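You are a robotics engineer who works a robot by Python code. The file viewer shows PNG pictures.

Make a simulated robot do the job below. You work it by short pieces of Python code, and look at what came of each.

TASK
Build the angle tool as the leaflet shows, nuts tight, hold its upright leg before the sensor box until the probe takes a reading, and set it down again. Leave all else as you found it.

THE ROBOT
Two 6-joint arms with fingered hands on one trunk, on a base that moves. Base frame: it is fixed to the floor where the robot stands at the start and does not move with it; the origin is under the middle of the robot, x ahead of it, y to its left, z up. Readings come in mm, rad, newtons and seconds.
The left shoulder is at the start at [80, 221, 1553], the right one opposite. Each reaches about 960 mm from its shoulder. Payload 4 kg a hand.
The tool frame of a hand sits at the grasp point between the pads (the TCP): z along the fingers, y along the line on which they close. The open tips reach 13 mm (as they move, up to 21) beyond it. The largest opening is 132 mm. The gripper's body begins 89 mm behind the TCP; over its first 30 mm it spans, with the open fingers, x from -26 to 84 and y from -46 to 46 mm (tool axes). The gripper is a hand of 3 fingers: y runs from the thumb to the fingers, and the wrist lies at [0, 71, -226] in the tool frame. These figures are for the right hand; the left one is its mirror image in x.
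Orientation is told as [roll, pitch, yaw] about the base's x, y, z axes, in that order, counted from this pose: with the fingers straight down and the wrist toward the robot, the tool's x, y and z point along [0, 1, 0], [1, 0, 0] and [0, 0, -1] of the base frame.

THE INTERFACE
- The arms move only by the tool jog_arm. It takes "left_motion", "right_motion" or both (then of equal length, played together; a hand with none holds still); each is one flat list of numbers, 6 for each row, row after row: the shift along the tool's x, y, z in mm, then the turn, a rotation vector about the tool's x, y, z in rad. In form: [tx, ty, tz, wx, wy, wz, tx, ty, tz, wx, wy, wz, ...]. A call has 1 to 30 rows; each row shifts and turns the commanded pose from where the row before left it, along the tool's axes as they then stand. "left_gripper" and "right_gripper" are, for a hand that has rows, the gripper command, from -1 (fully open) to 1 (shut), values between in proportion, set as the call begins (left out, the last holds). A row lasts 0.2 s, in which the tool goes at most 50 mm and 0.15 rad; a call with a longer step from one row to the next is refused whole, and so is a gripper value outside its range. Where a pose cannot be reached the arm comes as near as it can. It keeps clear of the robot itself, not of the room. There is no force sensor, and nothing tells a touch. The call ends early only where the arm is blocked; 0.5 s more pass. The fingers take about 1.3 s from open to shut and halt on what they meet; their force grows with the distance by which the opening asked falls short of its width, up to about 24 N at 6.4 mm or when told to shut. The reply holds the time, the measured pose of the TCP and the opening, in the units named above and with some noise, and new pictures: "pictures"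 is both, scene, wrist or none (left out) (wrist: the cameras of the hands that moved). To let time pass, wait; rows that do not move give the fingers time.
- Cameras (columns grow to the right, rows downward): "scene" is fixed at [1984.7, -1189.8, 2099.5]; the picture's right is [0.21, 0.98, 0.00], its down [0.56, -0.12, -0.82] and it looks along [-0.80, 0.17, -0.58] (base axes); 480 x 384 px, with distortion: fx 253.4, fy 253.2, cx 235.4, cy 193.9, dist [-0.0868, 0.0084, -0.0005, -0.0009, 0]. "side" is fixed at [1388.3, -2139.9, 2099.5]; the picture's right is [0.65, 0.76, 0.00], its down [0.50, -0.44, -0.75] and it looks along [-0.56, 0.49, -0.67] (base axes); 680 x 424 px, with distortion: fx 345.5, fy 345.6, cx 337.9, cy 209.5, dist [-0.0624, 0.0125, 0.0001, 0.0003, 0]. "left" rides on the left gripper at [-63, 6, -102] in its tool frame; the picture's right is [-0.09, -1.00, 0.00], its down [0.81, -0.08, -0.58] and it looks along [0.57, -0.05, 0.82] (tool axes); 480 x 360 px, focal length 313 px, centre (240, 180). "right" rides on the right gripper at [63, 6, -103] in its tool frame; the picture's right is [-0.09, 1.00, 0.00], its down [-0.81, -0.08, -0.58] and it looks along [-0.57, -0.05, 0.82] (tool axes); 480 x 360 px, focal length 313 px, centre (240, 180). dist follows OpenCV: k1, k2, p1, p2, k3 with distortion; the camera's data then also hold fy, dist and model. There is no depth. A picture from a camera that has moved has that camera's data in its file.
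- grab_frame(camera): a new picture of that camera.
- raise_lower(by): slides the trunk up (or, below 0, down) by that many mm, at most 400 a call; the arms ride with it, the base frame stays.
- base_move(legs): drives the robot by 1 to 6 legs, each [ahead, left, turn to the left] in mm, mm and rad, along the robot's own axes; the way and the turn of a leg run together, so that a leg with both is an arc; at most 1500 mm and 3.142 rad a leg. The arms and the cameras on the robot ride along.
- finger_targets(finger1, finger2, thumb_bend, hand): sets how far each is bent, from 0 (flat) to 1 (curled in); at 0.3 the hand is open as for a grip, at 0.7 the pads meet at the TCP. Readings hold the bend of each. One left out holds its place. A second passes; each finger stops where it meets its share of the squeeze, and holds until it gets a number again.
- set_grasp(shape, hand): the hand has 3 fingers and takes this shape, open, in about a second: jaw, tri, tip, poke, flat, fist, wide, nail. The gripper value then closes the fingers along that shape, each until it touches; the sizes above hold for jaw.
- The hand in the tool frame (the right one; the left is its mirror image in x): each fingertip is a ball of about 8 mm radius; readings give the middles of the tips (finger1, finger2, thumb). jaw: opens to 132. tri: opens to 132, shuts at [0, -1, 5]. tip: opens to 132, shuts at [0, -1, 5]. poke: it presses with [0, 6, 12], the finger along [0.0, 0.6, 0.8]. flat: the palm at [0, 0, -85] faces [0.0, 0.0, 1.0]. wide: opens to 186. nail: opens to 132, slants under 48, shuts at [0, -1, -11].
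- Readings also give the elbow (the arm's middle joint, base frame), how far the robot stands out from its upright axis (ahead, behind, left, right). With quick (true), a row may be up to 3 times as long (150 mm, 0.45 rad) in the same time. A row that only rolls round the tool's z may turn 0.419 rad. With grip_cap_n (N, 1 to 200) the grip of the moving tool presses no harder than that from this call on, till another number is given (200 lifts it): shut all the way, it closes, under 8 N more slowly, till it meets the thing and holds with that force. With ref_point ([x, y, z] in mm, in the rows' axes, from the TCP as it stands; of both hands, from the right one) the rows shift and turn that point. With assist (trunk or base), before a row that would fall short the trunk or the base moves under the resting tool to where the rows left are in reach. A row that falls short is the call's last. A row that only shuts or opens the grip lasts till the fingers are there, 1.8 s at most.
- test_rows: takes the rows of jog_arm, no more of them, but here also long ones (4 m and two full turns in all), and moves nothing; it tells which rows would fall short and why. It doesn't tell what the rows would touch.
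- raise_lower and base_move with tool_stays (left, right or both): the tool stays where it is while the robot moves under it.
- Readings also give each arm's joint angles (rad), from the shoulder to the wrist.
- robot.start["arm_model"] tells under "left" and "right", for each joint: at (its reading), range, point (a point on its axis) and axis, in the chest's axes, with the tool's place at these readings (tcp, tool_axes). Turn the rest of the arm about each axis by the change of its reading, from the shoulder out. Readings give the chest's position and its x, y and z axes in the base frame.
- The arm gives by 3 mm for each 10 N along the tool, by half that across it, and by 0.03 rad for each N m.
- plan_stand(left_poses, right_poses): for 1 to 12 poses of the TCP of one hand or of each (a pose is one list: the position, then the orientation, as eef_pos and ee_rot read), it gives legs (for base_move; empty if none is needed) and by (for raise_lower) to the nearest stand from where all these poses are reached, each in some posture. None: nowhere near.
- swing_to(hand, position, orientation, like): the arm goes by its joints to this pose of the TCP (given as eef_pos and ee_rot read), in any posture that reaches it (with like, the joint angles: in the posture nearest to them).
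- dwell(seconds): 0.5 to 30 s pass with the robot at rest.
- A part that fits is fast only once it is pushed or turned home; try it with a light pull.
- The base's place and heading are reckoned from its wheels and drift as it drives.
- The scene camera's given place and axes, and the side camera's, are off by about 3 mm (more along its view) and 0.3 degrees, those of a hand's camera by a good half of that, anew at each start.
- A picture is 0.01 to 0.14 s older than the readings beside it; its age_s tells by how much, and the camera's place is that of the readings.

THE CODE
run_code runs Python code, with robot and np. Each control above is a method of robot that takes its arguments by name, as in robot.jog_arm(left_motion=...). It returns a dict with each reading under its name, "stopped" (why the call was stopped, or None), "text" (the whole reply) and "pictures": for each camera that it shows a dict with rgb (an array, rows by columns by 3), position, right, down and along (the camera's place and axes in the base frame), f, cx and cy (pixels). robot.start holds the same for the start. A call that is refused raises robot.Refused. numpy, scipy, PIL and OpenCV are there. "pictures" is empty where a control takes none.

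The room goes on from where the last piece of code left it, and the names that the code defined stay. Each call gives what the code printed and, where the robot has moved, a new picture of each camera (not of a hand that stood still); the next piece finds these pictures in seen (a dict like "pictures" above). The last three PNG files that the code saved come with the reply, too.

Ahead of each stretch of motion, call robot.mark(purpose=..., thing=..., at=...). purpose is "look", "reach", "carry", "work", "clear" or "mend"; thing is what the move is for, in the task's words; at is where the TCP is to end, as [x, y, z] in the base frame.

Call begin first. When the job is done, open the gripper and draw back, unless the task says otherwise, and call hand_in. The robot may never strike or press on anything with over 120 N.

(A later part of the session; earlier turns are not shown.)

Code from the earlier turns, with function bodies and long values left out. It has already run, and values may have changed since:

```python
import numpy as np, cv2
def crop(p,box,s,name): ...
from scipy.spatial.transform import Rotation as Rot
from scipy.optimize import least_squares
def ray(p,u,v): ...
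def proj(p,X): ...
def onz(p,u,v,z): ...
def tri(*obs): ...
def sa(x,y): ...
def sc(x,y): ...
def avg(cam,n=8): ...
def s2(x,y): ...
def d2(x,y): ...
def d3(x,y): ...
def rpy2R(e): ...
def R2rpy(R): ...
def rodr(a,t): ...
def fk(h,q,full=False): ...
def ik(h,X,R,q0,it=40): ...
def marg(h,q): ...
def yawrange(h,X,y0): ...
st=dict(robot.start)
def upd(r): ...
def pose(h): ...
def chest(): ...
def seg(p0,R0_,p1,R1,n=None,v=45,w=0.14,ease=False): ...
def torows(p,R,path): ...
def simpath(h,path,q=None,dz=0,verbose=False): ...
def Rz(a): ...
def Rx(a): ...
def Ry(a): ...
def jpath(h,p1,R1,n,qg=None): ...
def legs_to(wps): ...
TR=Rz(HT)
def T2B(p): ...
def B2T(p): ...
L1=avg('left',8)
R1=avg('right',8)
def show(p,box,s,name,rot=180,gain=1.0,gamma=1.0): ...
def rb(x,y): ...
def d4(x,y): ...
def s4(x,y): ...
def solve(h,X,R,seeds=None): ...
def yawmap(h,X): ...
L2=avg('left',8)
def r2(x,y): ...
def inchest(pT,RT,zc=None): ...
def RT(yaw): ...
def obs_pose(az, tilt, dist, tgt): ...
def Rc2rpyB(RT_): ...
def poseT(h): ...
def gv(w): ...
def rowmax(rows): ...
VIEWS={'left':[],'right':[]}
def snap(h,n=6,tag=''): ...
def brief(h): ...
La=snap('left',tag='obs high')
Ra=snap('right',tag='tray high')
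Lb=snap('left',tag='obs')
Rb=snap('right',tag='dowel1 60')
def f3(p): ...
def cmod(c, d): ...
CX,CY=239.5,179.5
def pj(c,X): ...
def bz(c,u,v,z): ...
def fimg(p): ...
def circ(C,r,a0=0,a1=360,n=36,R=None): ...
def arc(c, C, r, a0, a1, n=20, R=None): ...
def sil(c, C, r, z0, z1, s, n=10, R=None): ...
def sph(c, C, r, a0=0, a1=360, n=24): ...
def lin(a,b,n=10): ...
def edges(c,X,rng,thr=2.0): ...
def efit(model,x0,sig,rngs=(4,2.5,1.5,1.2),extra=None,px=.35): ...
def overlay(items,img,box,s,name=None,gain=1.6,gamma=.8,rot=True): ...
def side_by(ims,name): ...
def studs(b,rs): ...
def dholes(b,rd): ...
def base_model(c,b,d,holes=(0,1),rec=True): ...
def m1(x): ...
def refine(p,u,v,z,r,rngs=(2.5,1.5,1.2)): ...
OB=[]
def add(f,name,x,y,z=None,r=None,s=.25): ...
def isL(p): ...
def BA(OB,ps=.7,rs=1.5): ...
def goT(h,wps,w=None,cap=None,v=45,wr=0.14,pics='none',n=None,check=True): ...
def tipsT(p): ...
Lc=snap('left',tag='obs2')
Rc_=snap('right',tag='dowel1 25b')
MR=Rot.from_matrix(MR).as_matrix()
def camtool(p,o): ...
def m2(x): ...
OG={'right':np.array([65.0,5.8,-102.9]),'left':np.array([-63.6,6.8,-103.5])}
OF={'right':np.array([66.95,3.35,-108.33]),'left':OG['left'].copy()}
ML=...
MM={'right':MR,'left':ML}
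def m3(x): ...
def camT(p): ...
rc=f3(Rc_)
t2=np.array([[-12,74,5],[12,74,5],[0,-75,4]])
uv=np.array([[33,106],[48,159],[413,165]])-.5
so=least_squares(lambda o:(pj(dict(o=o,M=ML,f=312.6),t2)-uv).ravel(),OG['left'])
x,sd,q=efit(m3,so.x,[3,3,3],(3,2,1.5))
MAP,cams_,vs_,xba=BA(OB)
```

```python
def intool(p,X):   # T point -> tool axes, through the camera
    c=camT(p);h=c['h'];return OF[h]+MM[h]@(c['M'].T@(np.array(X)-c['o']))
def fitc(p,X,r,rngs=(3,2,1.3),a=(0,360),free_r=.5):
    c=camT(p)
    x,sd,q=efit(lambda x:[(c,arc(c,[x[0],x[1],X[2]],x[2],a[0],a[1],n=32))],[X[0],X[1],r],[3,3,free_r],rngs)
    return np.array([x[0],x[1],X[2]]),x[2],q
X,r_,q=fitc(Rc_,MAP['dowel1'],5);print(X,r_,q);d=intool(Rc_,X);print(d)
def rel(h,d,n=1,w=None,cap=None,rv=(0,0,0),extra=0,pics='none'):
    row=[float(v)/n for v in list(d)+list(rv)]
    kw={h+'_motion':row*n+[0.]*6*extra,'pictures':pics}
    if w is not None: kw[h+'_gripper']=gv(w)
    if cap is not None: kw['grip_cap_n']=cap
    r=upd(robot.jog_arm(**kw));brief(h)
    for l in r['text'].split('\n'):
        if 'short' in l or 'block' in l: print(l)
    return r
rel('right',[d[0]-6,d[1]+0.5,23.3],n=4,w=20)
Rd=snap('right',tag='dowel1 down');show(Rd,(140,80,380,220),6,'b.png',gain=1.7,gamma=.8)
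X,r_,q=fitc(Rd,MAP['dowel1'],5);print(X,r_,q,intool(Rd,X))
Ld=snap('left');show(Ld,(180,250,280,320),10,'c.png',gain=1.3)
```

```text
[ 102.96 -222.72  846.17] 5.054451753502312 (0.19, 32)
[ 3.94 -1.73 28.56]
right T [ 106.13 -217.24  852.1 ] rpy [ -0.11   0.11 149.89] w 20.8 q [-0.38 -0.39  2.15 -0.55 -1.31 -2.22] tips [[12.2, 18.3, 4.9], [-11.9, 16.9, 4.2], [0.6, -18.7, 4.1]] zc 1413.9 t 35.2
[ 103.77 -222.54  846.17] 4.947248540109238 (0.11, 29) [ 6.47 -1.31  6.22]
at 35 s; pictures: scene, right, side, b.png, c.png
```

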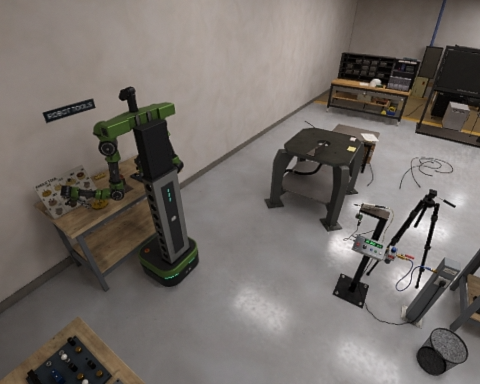

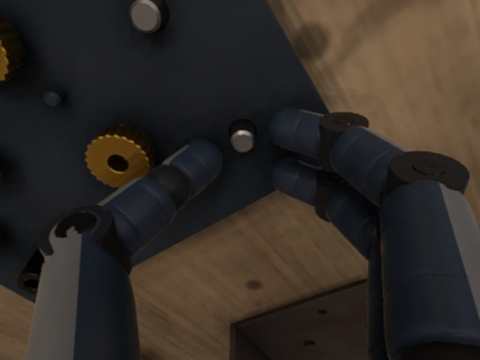

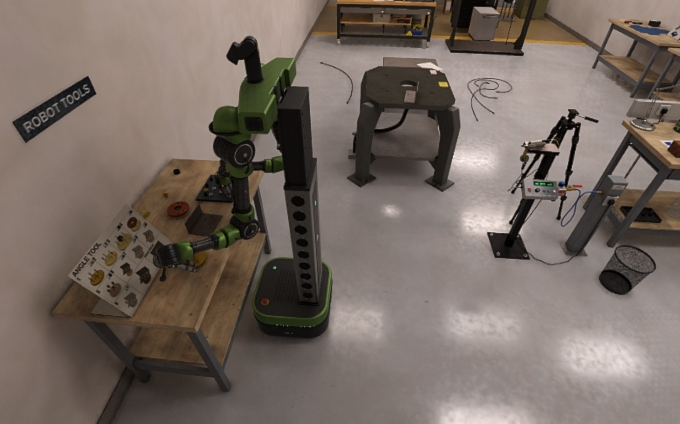

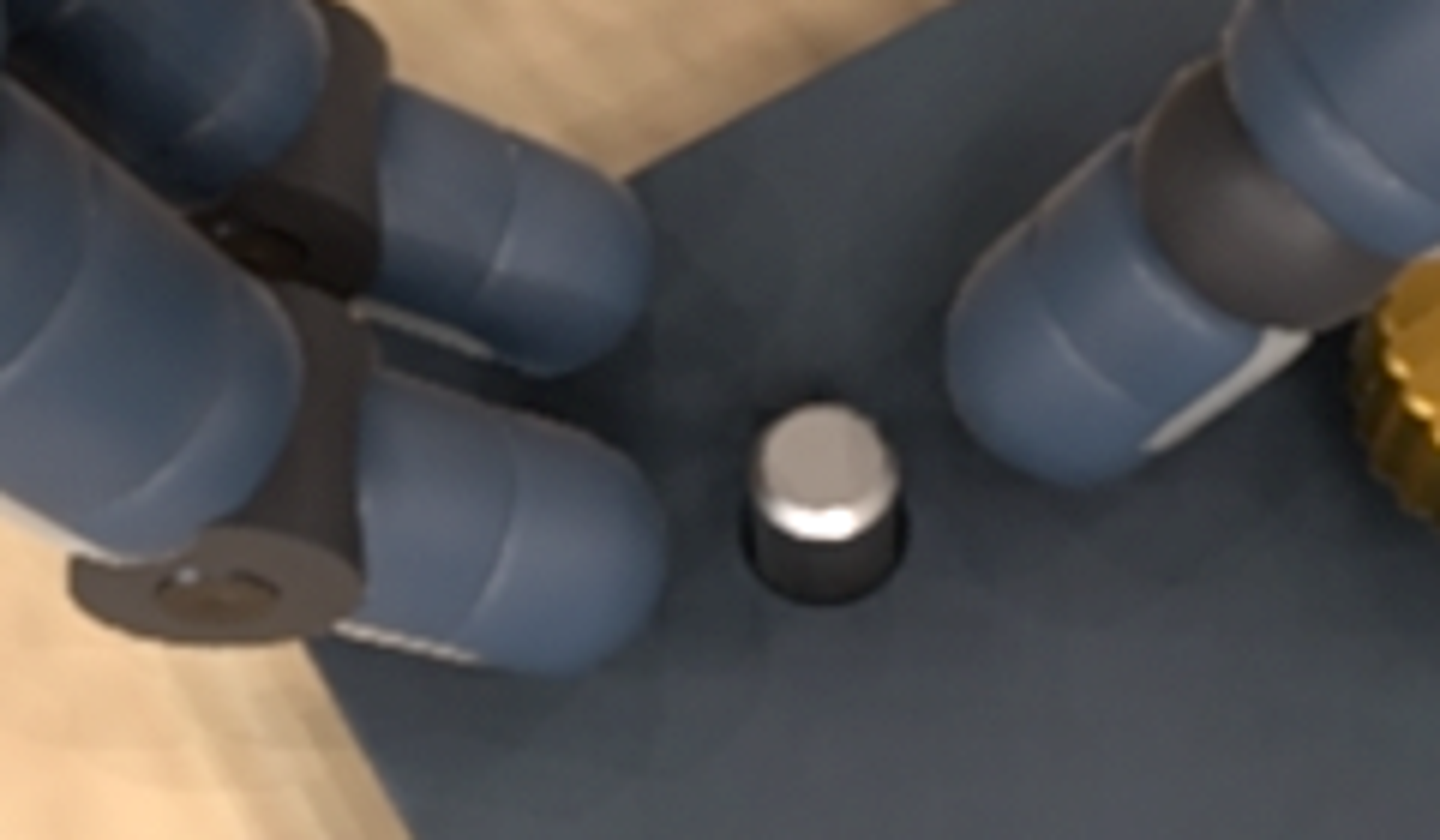

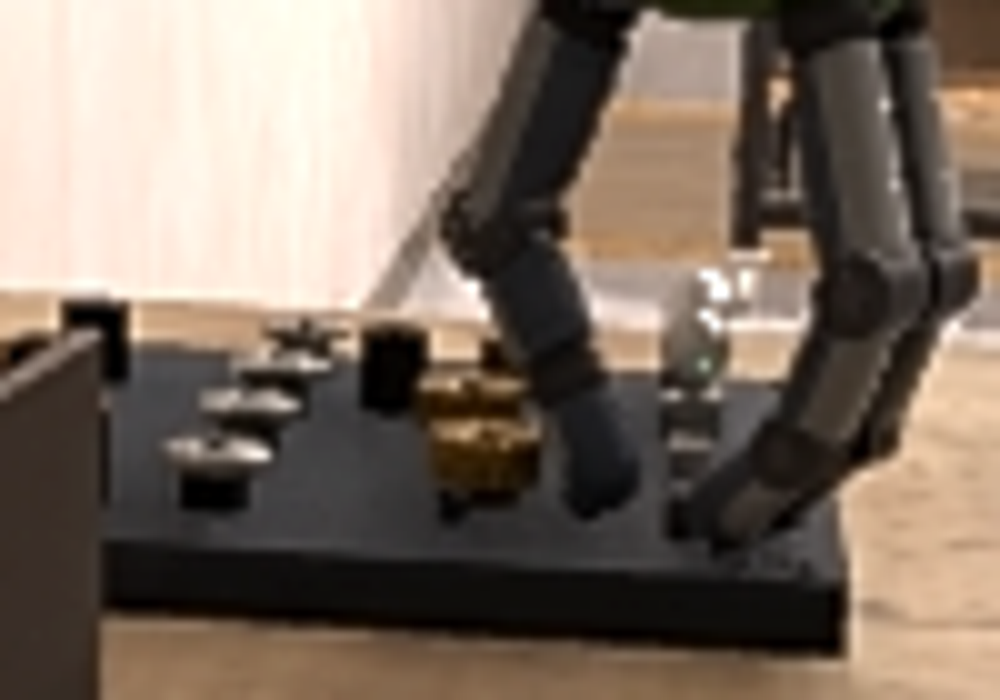

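```python
rd=lambda x,y:(Rd,380-x/6-.5,220-y/6-.5)
add(rd,'dowel1',825,467,846,5)
for n,r_ in [('nut1',13),('dowel2',5),('h6',3)]:
    u,v=pj(camT(Rd),MAP[n])[0];add(lambda x,y:(Rd,x,y),n,u,v,MAP[n][2],r_)
OB.append((Rd,'spotD',253.3,284.6,1.0))
import io,contextlib
with contextlib.redirect_stdout(io.StringIO()): MAP,cams_,vs_,xba=BA(OB)
CB={id(v):c for v,c in zip(vs_,cams_)}
def m4(x):
    o=[]
    for p in (Rb,Rc_,Rd):
        c=CB[id(p)];o+=[(c,arc(c,[x[0],x[1],x[2]],x[3],-100,100,18)),(c,arc(c,[x[4],x[5],x[6]],x[7],-60,60,10)),(c,circ([x[4],x[5],x[8]],x[9],n=20))]
    return o
d1=MAP['dowel1'];x,sd,q=efit(m4,[d1[0],d1[1],836,5.9,d1[0],d1[1],845.5,5,846.8,4.1],[2,2,2,.5,2,2,2,.1,2,.4],(2,1.5,1.2),extra=lambda x:[(x[0]-x[4])/.4,(x[1]-x[5])/.4]);print(d1,x,sd,q,sep='\n')
c=CB[id(Rd)];print('tray in tool',OF['right']+MR@(c['M'].T@(x[:3]-c['o'])))
side_by([overlay(m4(x),p,(215,80,275,160),8) for p in (Rb,Rc_,Rd)],'a.png')
```

```text
dowel1 moved 0.2 -0.9 r 4.95 (0.11, 25)
nut1 moved -0.2 3.2 r 12.33 (0.22, 18)
dowel2 moved -1.9 4.2 r 4.7 (0.28, 9)
h6 moved -0.0 -1.4 r 3.09 (0.08, 10)
[ 102.09 -224.31  847.28]
[ 102.11 -224.27  838.38    6.12  102.08 -224.24  846.82    5.    846.83    5.01]
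[0.22 0.33 0.94 0.06 0.17 0.26 0.79 0.09 0.7  0.04]
(0.16, 126)
tray in tool [ 7.62 -1.19 13.95]
at 35 s; pictures: a.png
```

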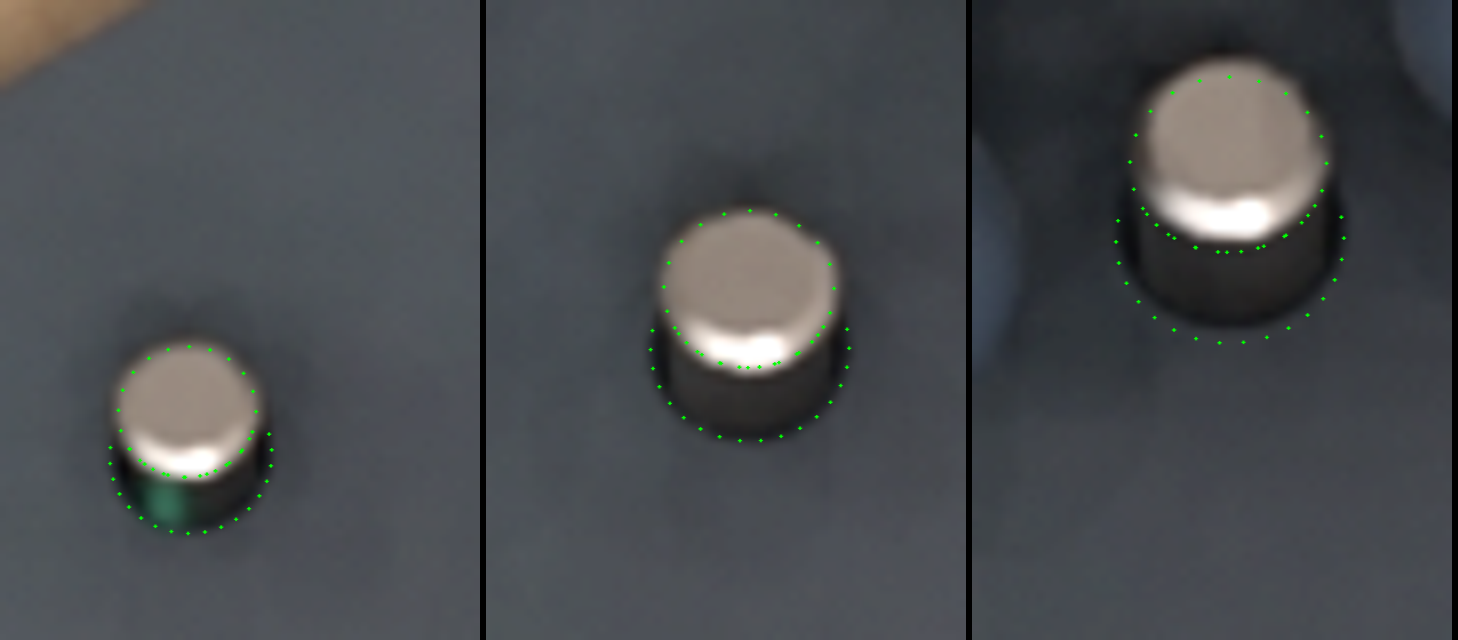

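```python
OB[:]=[o for o in OB if not(o[0] is Rd and o[1] in('nut1','dowel2','spotD'))]
show(Rd,(30,0,350,330),4,'b.png',rot=0,gain=1.8,gamma=.8)
raw=lambda p:(lambda x,y:(p,x,y))
add(raw(Rd),'nut1',117.5,162,852.6,13)
print(pj(camT(Rd),[MAP[k] for k in('nut1','dowel2','spotD','h6')]))
```

```text
nut1 moved -0.0 0.8 r 12.84 (0.36, 23)
[[117.79 158.17]
 [145.87   8.25]
 [253.92 282.49]
 [321.93 308.48]]
at 35 s; pictures: b.png
```

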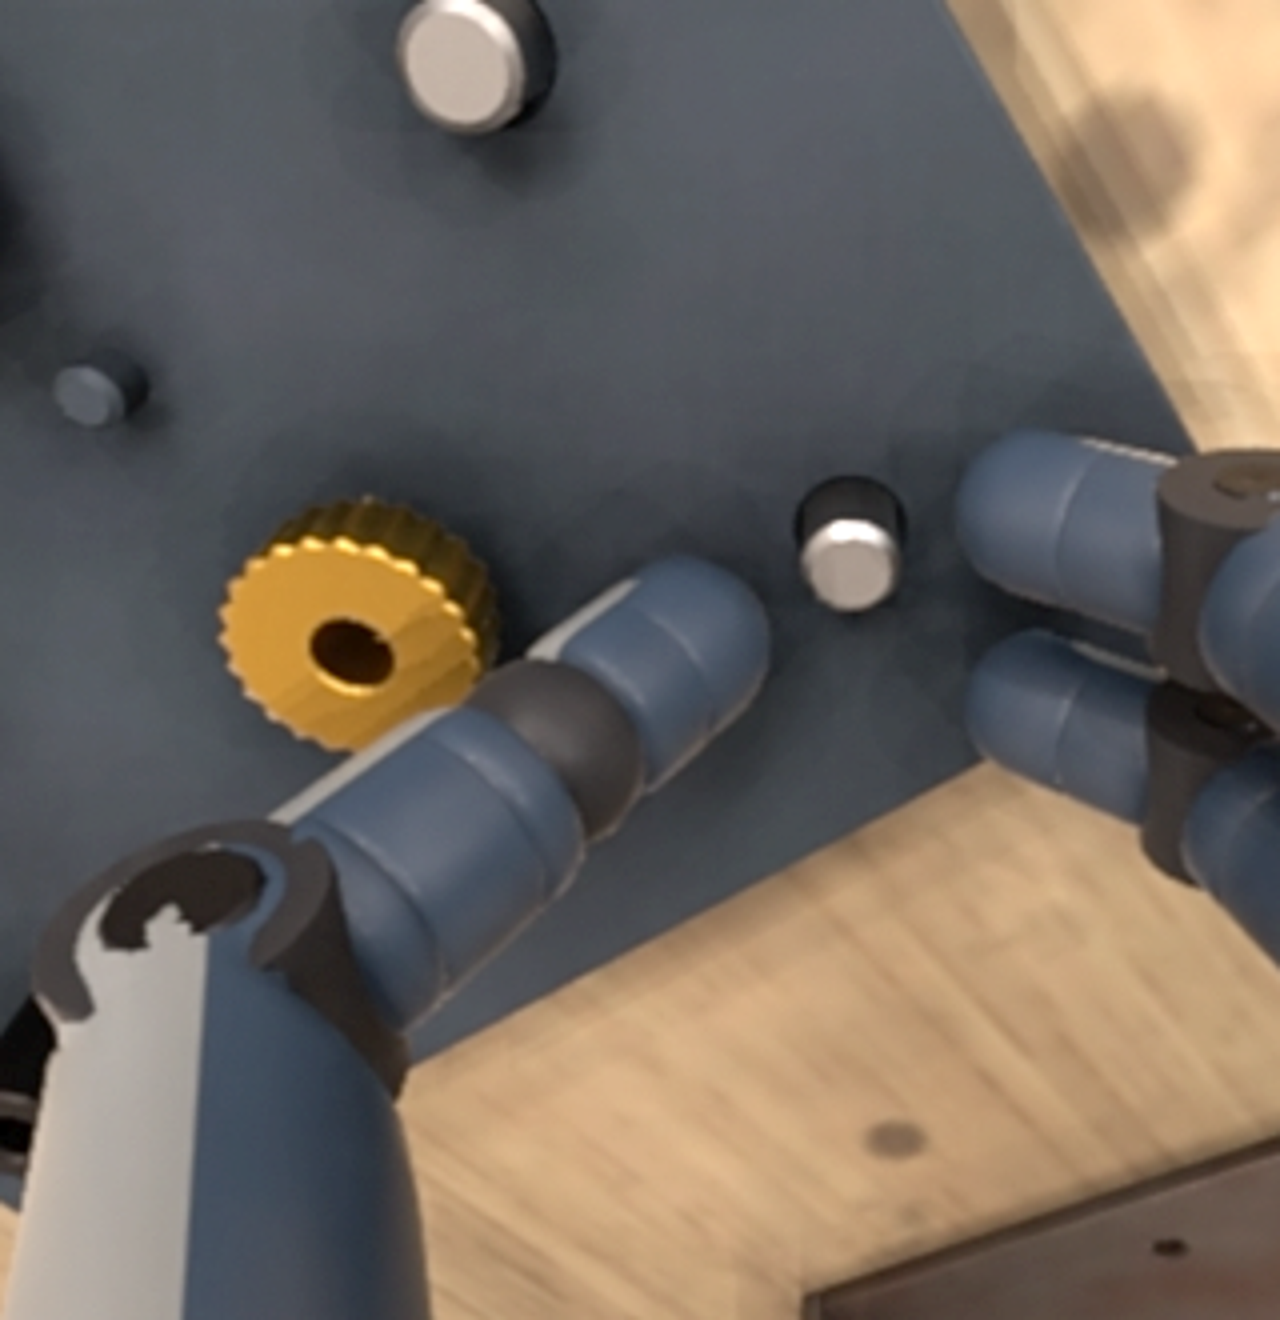

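```python
add(raw(Rd),'dowel2',146,14.8,846,5);OB.append((Rd,'spotD',253.2,284.2,.6))
MAP,cams_,vs_,xba=BA(OB)
CB={id(v):c for v,c in zip(vs_,cams_)}
d1=MAP['dowel1'];x,sd,q=efit(m4,[d1[0],d1[1],d1[2]-9,5.9,d1[0],d1[1],d1[2]-.5,5,d1[2]+.8,4.1],[2,2,2,.5,2,2,2,.1,2,.01],(2,1.5,1.2),extra=lambda x:[(x[0]-x[4])/.4,(x[1]-x[5])/.4]);print(d1,x,sd,q,sep='\n')
c=CB[id(Rd)];print('tray in tool',OF['right']+MR@(c['M'].T@(x[:3]-c['o'])))
side_by([overlay(m4(x),p,(215,80,275,160),8) for p in (Rb,Rc_,Rd)],'a.png')
```

```text
dowel2 moved 0.0 1.8 r 4.76 (0.25, 22)
left ext [-0.67 -0.02 -0.33 -1.9  -0.02  1.08] [1.42 1.35 1.45 2.39 2.06 2.71]
right ext [ 0.17 -1.13 -0.42  1.51 -0.59  3.45] [0.9  1.29 1.2  2.35 2.21 2.32]
obs high [-0.1   0.18 -0.17  0.39 -0.61  0.5 ]
obs [-0.04 -0.12  0.21 -0.91  0.6  -0.23]
tray high [ 0.16 -0.3   0.37 -0.04 -0.53 -0.57]
dowel1 60 [ 0.08  0.14 -0.45  0.18  0.22  0.28]
None [ 0.07  0.31 -0.21  0.31  0.21  0.65]
dowel1 25b [ 0.42  0.21 -0.25  0.96  0.04 -0.83]
dowel1 down [-0.79 -0.49  0.6  -1.15 -0.11  1.23]
brass [ 477.1  -204.59  861.38] [1.97 1.48 2.09]
dowel1 [ 102.19 -223.94  846.35] [0.88 1.   1.8 ]
dowel2 [ 101.87 -279.68  844.7 ] [0.96 0.91 2.32]
h1 [152.88  63.28 826.03] [1.14 1.39 1.52]
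h2 [175.83  24.77 826.19] [1.11 1.33 1.54]
h3 [123.91  29.93 826.59] [1.26 5.16 2.98]
h4 [170.85 -30.84 826.16] [1.06 1.27 1.56]
h5 [119.16 -26.67 825.87] [1.03 1.44 1.57]
h6 [142.29 -64.33 825.27] [1.03 1.37 1.63]
holeA [146.99 197.68 834.98] [1.18 1.54 1.54]
nut1 [ 147.25 -247.96  852.86] [0.99 0.94 1.76]
nut2 [ 154.51 -306.43  852.54] [1.1  0.92 2.16]
nut4 [ 247.46 -258.84  852.03] [1.13 0.97 1.71]
redh1 [328.98 -46.4  848.89] [1.33 1.25 1.62]
redh2 [313.47 -75.16 848.64] [1.25 1.16 1.62]
ring [ 521.37 -450.21  842.02] [2.56 2.08 2.72]
scrBL [ 278.32 -198.96  837.26] [1.28 1.09 1.94]
scrFL [  77.87 -197.39  838.1 ] [0.9  1.08 2.15]
spotA [215.09 225.2  821.57] [1.4  1.59 1.68]
spotB [ 95.38 110.8  821.44] [1.28 3.96 2.78]
spotC [ 22.7  234.45 821.46] [1.64 2.59 2.5 ]
spotD [ 169.39 -114.65  821.36] [1.07 1.22 1.68]
spotE [201.05 116.72 821.24] [1.24 1.46 1.56]
w1 [ 205.   -224.84  850.13] [1.06 1.02 1.93]
w2 [ 204.94 -280.68  849.34] [1.04 0.93 1.75]
w3 [ 204.42 -336.8   849.03] [1.17 0.94 2.34]
rms 0.6937444907377869 8.495133000605847
[ 102.19 -223.94  846.35]
[ 102.35 -223.7   837.17    6.2   102.36 -223.63  845.77    5.07  847.7     4.1 ]
[0.18 0.27 0.71 0.05 0.12 0.17 0.5  0.09 0.42 0.01]
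(0.12, 135)
tray in tool [ 6.2  -1.37 15.48]
at 35 s; pictures: a.png
```

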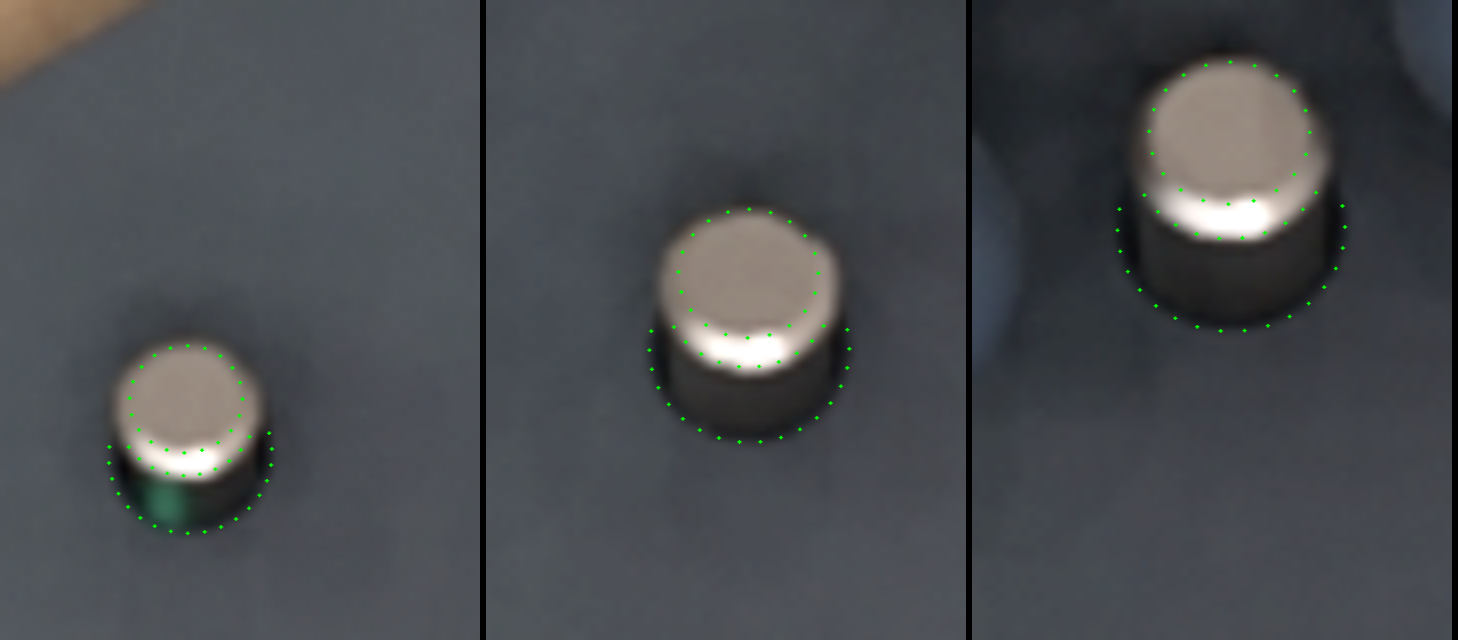

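```python
OB[:]=[o for o in OB if not(o[0] is Rd and o[1] in('h6','dowel2'))]
rel('right',[0.2,-0.8,2.6],n=1)
rel('right',[0,0,0],n=1,w=0,cap=7)
Re=snap('right',tag='dowel1 grip');show(Re,(140,80,380,220),6,'b.png',gain=1.7,gamma=.8)
print(st['right_bend'])
```

```text
right T [ 105.43 -218.1   849.8 ] rpy [ -0.11   0.17 149.89] w 20.9 q [-0.37 -0.39  2.14 -0.55 -1.31 -2.22] tips [[12.2, 18.3, 4.9], [-11.9, 16.9, 4.2], [0.6, -18.7, 4.1]] zc 1414.0 t 35.9
right T [ 105.64 -218.02  849.6 ] rpy [ -0.11   0.17 149.89] w 4.2 q [-0.37 -0.39  2.14 -0.55 -1.3  -2.22] tips [[12.1, 11.9, 4.3], [-11.9, 5.2, 3.7], [0.3, -10.1, 4.3]] zc 1413.9 t 37.4
[0.68, 0.71, 0.69]
at 37 s; pictures: scene, right, side, b.png
```

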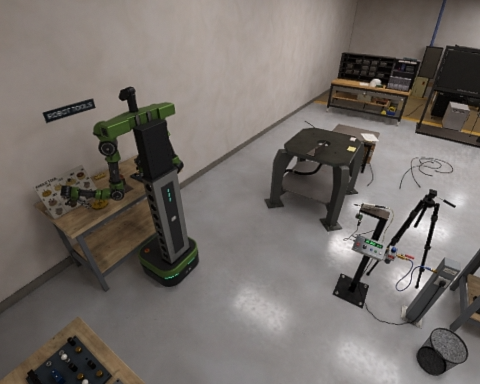

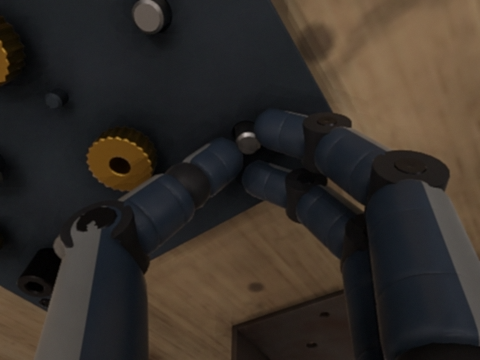

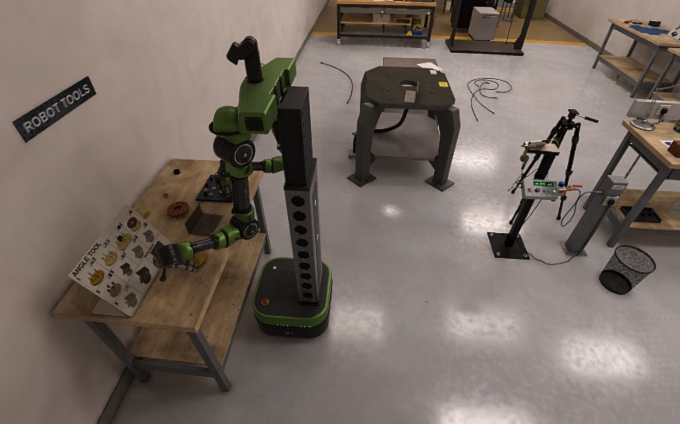

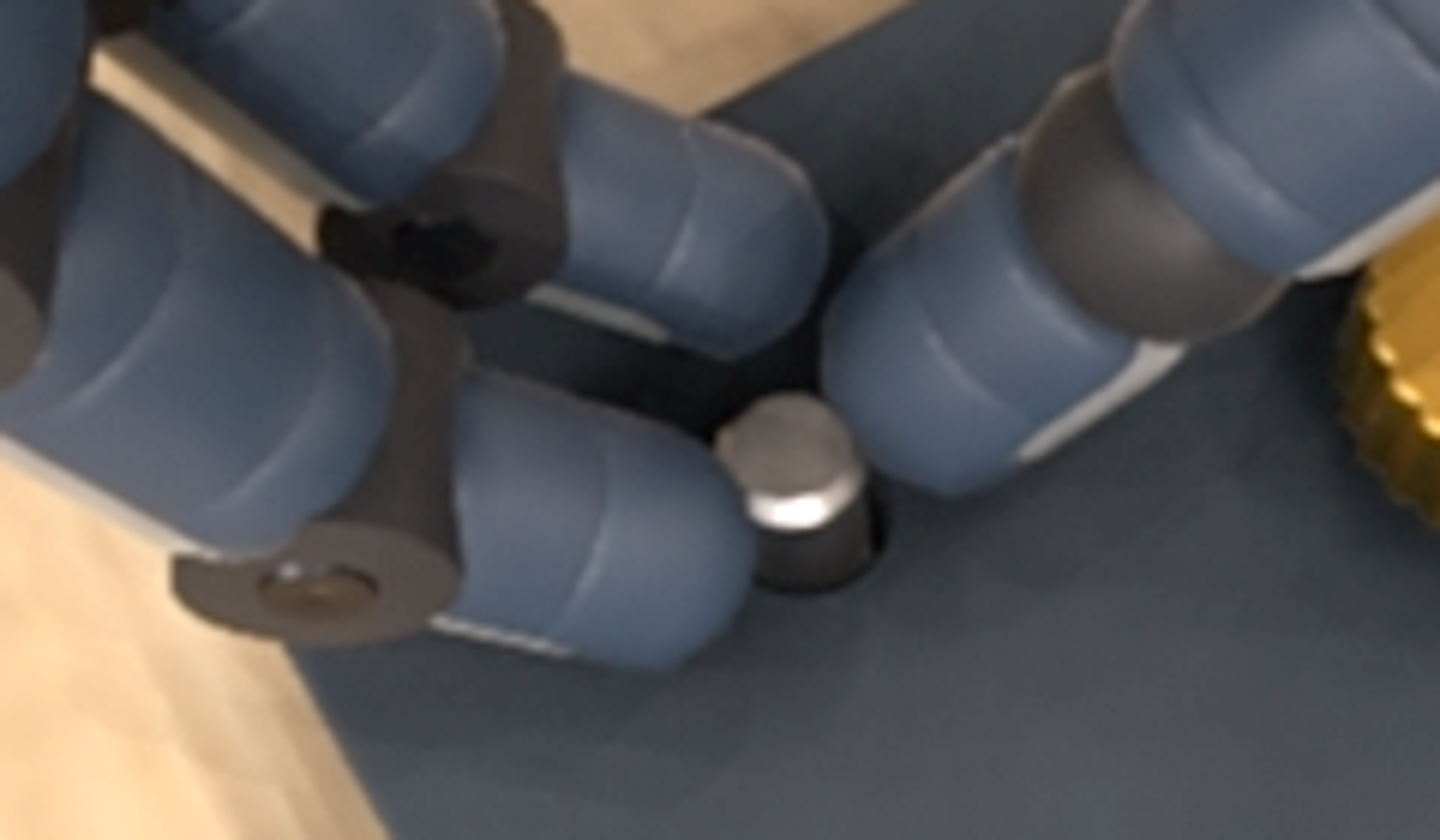

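```python
robot.mark(purpose='carry',thing='dowel pin',at=list(map(float,T2B([117,289,850]))))
r=upd(robot.jog_arm(right_motion=[0,0,-5,0,0,0, 0,0,-8,0,0,0, 0,0,-12,0,0,0, 0,0,-20,0,0,0],pictures='none'));brief('right')
Rf=snap('right',tag='dowel1 up');show(Rf,(190,90,310,190),10,'b.png',gain=1.7,gamma=.8)
```

```text
right T [ 104.35 -216.63  893.9 ] rpy [ -0.11   0.11 149.89] w 2.8 q [-0.38 -0.37  2.25 -0.54 -1.42 -2.29] tips [[12.3, 10.6, 4.7], [-12.0, 2.6, 2.9], [0.5, -7.8, 3.2]] zc 1413.9 t 38.8
at 39 s; pictures: scene, right, side, b.png
```

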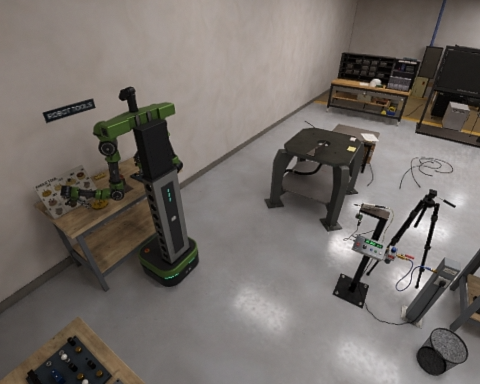

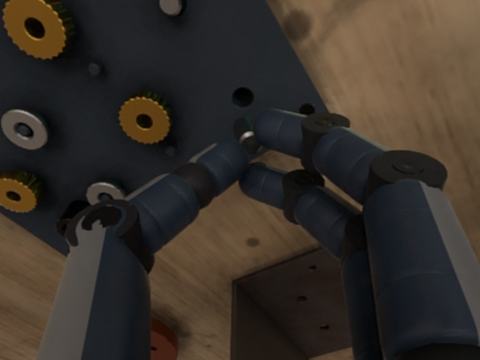

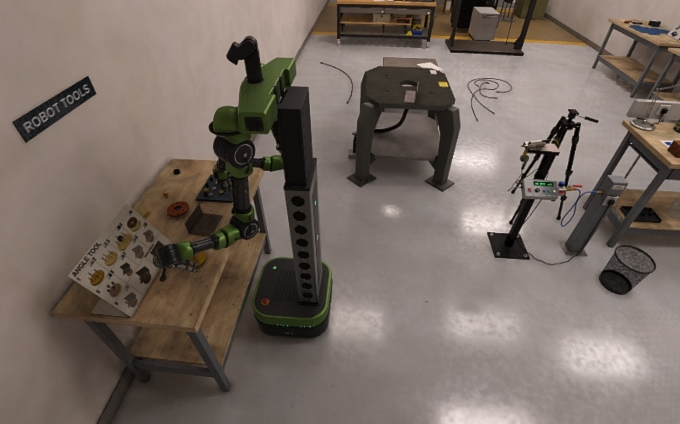

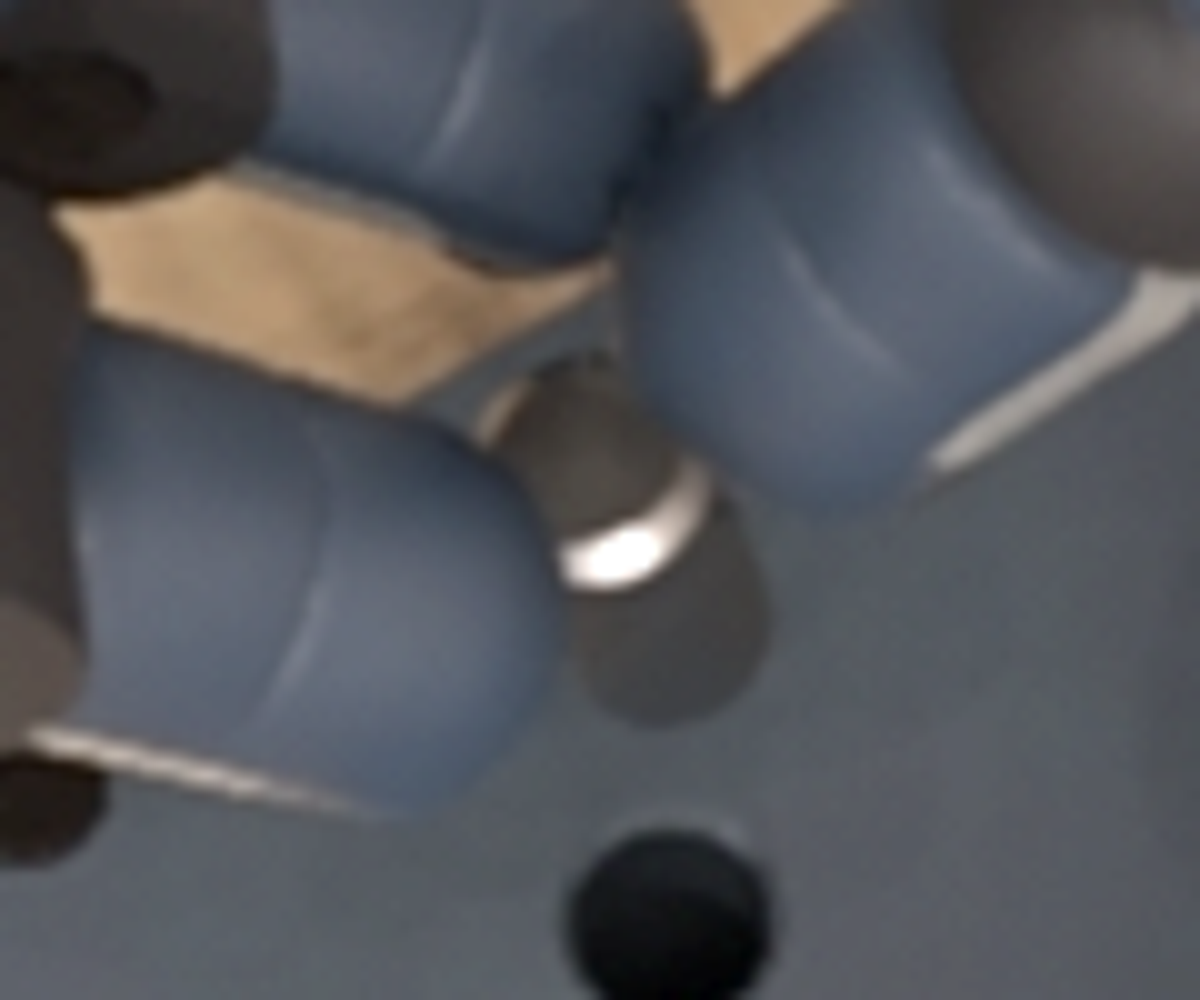

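```python
def studs(b,rs=None,an=None):
    rs=BD[2] if rs is None else rs;an=BD[9] if an is None else an
    return [np.array([b[0]+rs*np.cos(np.radians(b[3]+k)),b[1]+rs*np.sin(np.radians(b[3]+k)),b[2]]) for k in(an,180-an,180+an,360-an)]
def base_model(c,b,d,holes=(0,1),rec=True,st_=(0,1,2,3),rim=True,z0=4):
    R_,th,rs,rd,rh,rc,H,rst,rtop,an=d;C=np.array(b[:3]);o=[]
    if rim:o+=[circ(C,R_,n=72)]
    if rec:o+=[circ(C,rc,n=30)]
    for k in holes:o+=[circ(dholes(b,rd)[k],rh,n=16)]
    for k in st_:
        s_=studs(b,rs,an)[k]
        o+=[sil(c,s_,rst,z0,H-3,1,14),sil(c,s_,rst,z0,H-3,-1,14),arc(c,s_+[0,0,H],rtop,130,230,5)]
    return [(c,X) for X in o]
cLa,cLb=CB[id(La)],CB[id(Lb)]
def m1(x): return base_model(cmod(cLa,x[14:20]),x[:4],x[4:14])+base_model(cmod(cLb,x[20:26]),x[:4],x[4:14])
BD=[65,14,38.2,48,5.3,20.5,54.5,4,3.2,43]
x0=[132,243.2,835,-72]+BD+[0]*12
x,sd,q=efit(m1,x0,[2,2,2,2, 1,0,1,1,.5,1,2,.02,.1,1]+[.3,.3,.3,1,1,1]*2,(3,2,1.2,1));print(x,sd,q,sep='\n')
side_by([overlay(m1(x),La,(180,0,320,110),6),overlay(m1(x),Lb,(160,70,335,230),5)],'a.png')
```

```text
[132.66 242.89 834.06 -72.15  64.96  14.    38.39  48.14   5.38  20.43  54.04   3.97   3.16  42.84   0.04   0.08   0.16   0.21   0.15   1.23  -0.05  -0.07
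  -0.14   0.77   0.82   0.56]
[0.29 0.74 0.71 0.07 0.2  0.   0.13 0.19 0.08 0.09 0.21 0.02 0.09 0.1  0.25 0.25 0.28 0.79 0.79 0.82 0.25 0.25 0.28 0.81 0.82 0.78]
(0.18, 478)
at 39 s; pictures: a.png
```

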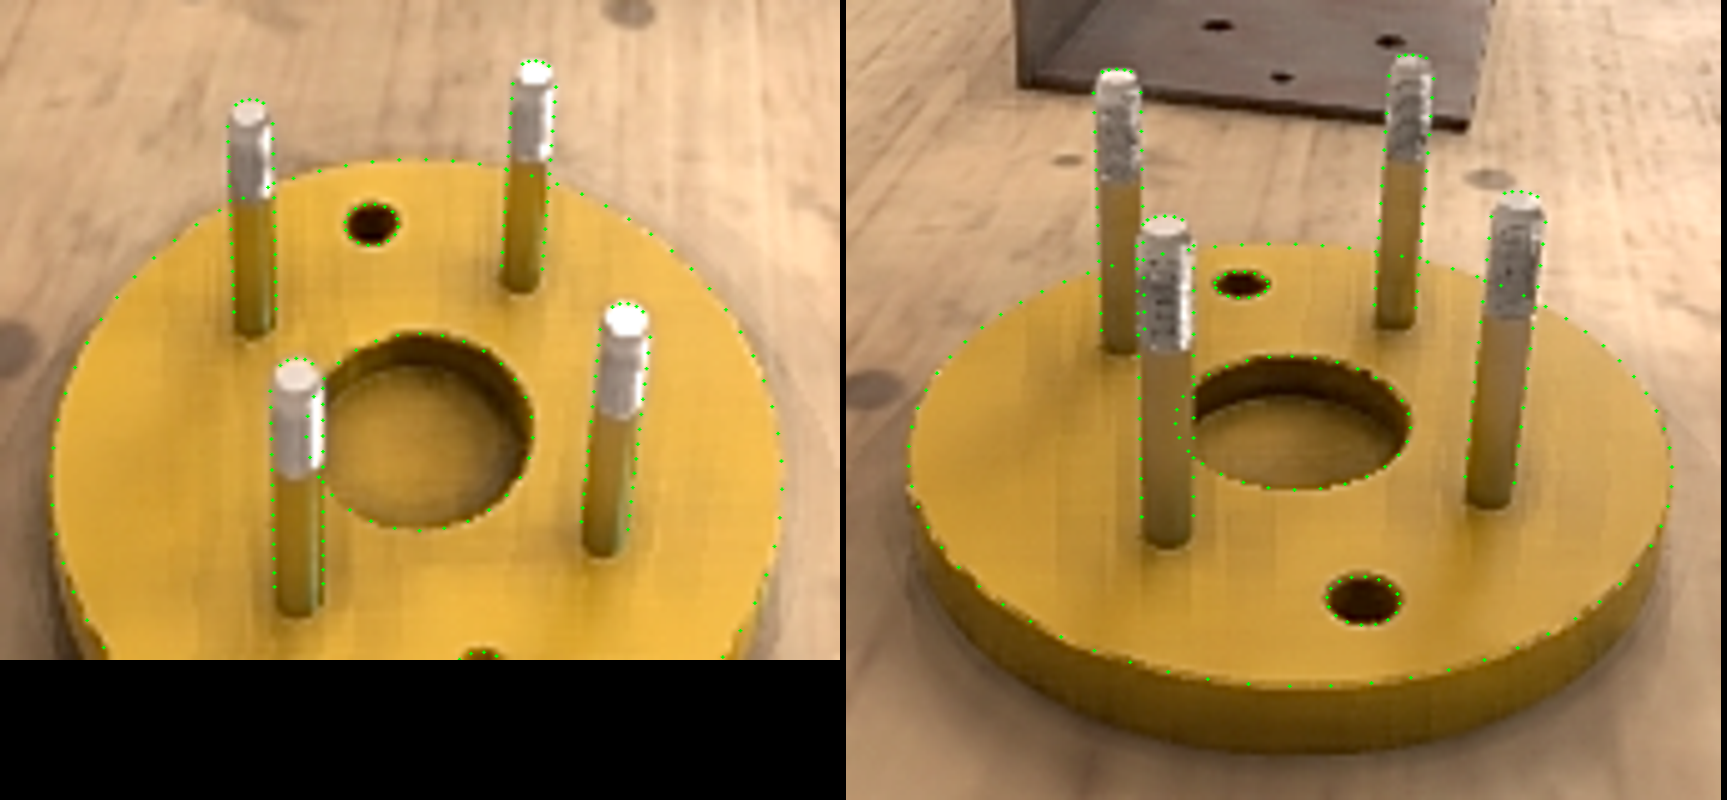

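```python
BD=[65,13,38.21,48,5.35,20.4,54,4,3.15,42.88];BASE=x[:4].copy()
CL=cmod(cLb,x[20:26])   # the resting left camera
def onx(u,v,x_):
    r=MR@np.array([(u-CX)/312.6,(v-CY)/312.6,1]);o=OF['right'];return o+r*(x_-o[0])/r[0]
for n,u,v,xx in[('PIP f1 w30',440.2,170.2,21.5),('DIP f1 w30',357.8,121.5,20),('PIP th w30',61,229,10.5),('PIP f1 shut',411,166,21.5),('DIP f1 shut',326.5,121,20),('DIP f2 shut',305,180,-4),('PIP th shut',95,218,10.5),('PIP th open',27,241,10.5)]:
    print(n,onx(u,v,xx),onx(u,v,xx+1.5))
# from the left camera's side view
cl=dict(CL,img=Lc);tc,Rt=B2T(Rc_['tcp']),TR.T@Rc_['R']
def lx(x_,y_,xt):
    u,v=300-x_/8-.5,360-y_/8-.5;r=cl['M']@np.array([(u-CX)/312.6,(v-CY)/312.6,1]);o=Rt.T@(cl['o']-tc);r=Rt.T@r;return o+r*(xt-o[0])/r[0]
for n,a,b,xt in[('th MCP',645,228,0),('th PIP',565,412,0),('th DIP',610,530,0),('th tip',637,610,0),('f2 MCP',838,235,-12),('f2 PIP',878,450,-12),('f2 DIP',828,590,-12),('f2 tip',768,645,-12),('palm edge f',945,120,0),('palm edge t',588,110,0)]: print(n,lx(a,b,xt))
```

```text
PIP f1 w30 [ 21.5   47.48 -45.36] [ 23.    46.02 -47.44]
DIP f1 w30 [ 20.    38.16 -12.42] [ 21.5   37.04 -15.48]
PIP th w30 [ 10.5  -51.96 -44.91] [ 12.   -50.5  -46.59]
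PIP f1 shut [ 21.5   41.8  -42.68] [ 23.    40.54 -44.85]
DIP f1 shut [ 20.    28.43 -10.08] [ 21.5   27.63 -13.22]
DIP f2 shut [-4.   21.88 -9.99] [ -2.5   21.49 -12.07]
PIP th shut [ 10.5  -43.66 -41.18] [ 12.   -42.41 -42.97]
PIP th open [ 10.5  -59.57 -48.81] [ 12.  -57.9 -50.4]
th MCP [  0.   -29.6  -87.84]
th PIP [  0.   -50.58 -42.75]
th DIP [  0.   -34.34 -14.91]
th tip [  0.   -24.28   4.35]
f2 MCP [-12.    31.02 -89.81]
f2 PIP [-12.    47.5  -43.78]
f2 DIP [-12.    37.95 -10.03]
f2 tip [-12.    22.53   5.46]
palm edge f [   0.     49.58 -114.83]
palm edge t [   0.    -48.55 -113.51]
at 39 s; pictures: none, as the robot has not moved
```

```python
def fchain(tip,thumb=False):
    y=abs(tip[1]) if not thumb else -tip[1]
    if thumb:
        ys=[8,23.8,75];P_=[np.interp(y,ys,[43,51,62]),np.interp(y,ys,[-41,-43.5,-50])];D_=[np.interp(y,ys,[21.5,34.5,73]),np.interp(y,ys,[-14,-15,-18])];M_=[30,-88];s=-1
    else:
        ys=[3,11.9,22.5,74];P_=[np.interp(y,ys,[37,41.8,47.5,62]),np.interp(y,ys,[-42,-42.7,-44.5,-52])];D_=[np.interp(y,ys,[20.5,28.4,38,76]),np.interp(y,ys,[-10,-10.5,-11.5,-18])];M_=[31,-89];s=1
    return np.array([tip,[tip[0],s*D_[0],D_[1]],[tip[0],s*P_[0],P_[1]],[tip[0],s*M_[0],M_[1]]],float)
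def handpts(p,R,tips):
    P_=[];r=[]
    for k,t in enumerate(tips):
        ch=fchain(t,k==2);rr=[8,8.7,10.5,11]
        for i in range(3):
            for s in np.linspace(0,1,9): P_.append(ch[i]+(ch[i+1]-ch[i])*s);r.append(rr[i]+(rr[i+1]-rr[i])*s)
    return np.array(p)+np.array(P_)@R.T,np.array(r)
def cylgap(P_,r,C,rad,z0,z1):
    dr=np.hypot(P_[:,0]-C[0],P_[:,1]-C[1])-rad;dz=np.maximum(P_[:,2]-z1,z0-P_[:,2])
    return np.where((dr>0)&(dz>0),np.hypot(dr,dz),np.maximum(dr,dz))-r
HB=dholes(BASE,48)[1];HA=dholes(BASE,48)[0];print(HA,HB)
for yaw in range(170,205,4):
    R=RT(yaw);p=HB+[0,0,14]-R@[6.3,1.3,0];out=[]
    for tips in([[12,10.6,4.7],[-12,2.6,3],[0.5,-7.8,3.2]],[[12,17,5],[-12,17,5],[0,-18,4]]):
        P_,r=handpts(p,R,tips);out+=[round(min(cylgap(P_,r,s_,4,s_[2],s_[2]+54).min() for s_ in studs(BASE)),1)]
    print(yaw,out)
R=RT(184);p=HB-R@[6.3,1.3,0]
p0,_=poseT('right')
goT('right',[([p0[0],p0[1]+30,935],155),([p[0],p[1]-60,940],180),([p[0],p[1],922],184)],v=42)
Rg_=snap('right',tag='dowel1 over B');Lg=snap('left')
show(Rg_,(0,0,480,360),3,'a.png',gain=1.6,gamma=.85);show(Lg,(150,60,350,330),5,'b.png',gain=1.4)
```

```text
[147.37 197.2  834.06] [117.95 288.58 834.06]
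170 [np.float64(-2.2), np.float64(-1.0)]
174 [np.float64(0.1), np.float64(1.2)]
178 [np.float64(2.4), np.float64(3.5)]
182 [np.float64(4.6), np.float64(5.7)]
186 [np.float64(6.7), np.float64(7.0)]
190 [np.float64(5.1), np.float64(5.3)]
194 [np.float64(3.4), np.float64(3.6)]
198 [np.float64(1.4), np.float64(1.8)]
202 [np.float64(-0.6), np.float64(-0.2)]
right T [117.56 293.2  920.9 ] rpy [   0.17   -0.34 -175.74] w 2.7 q [-1.19  0.64  1.08 -0.62 -1.4  -2.02] tips [[12.3, 10.6, 4.7], [-12.0, 2.6, 2.9], [0.5, -7.8, 3.2]] zc 1413.7 t 42.3
at 42 s; pictures: scene, right, side, a.png, b.png
```

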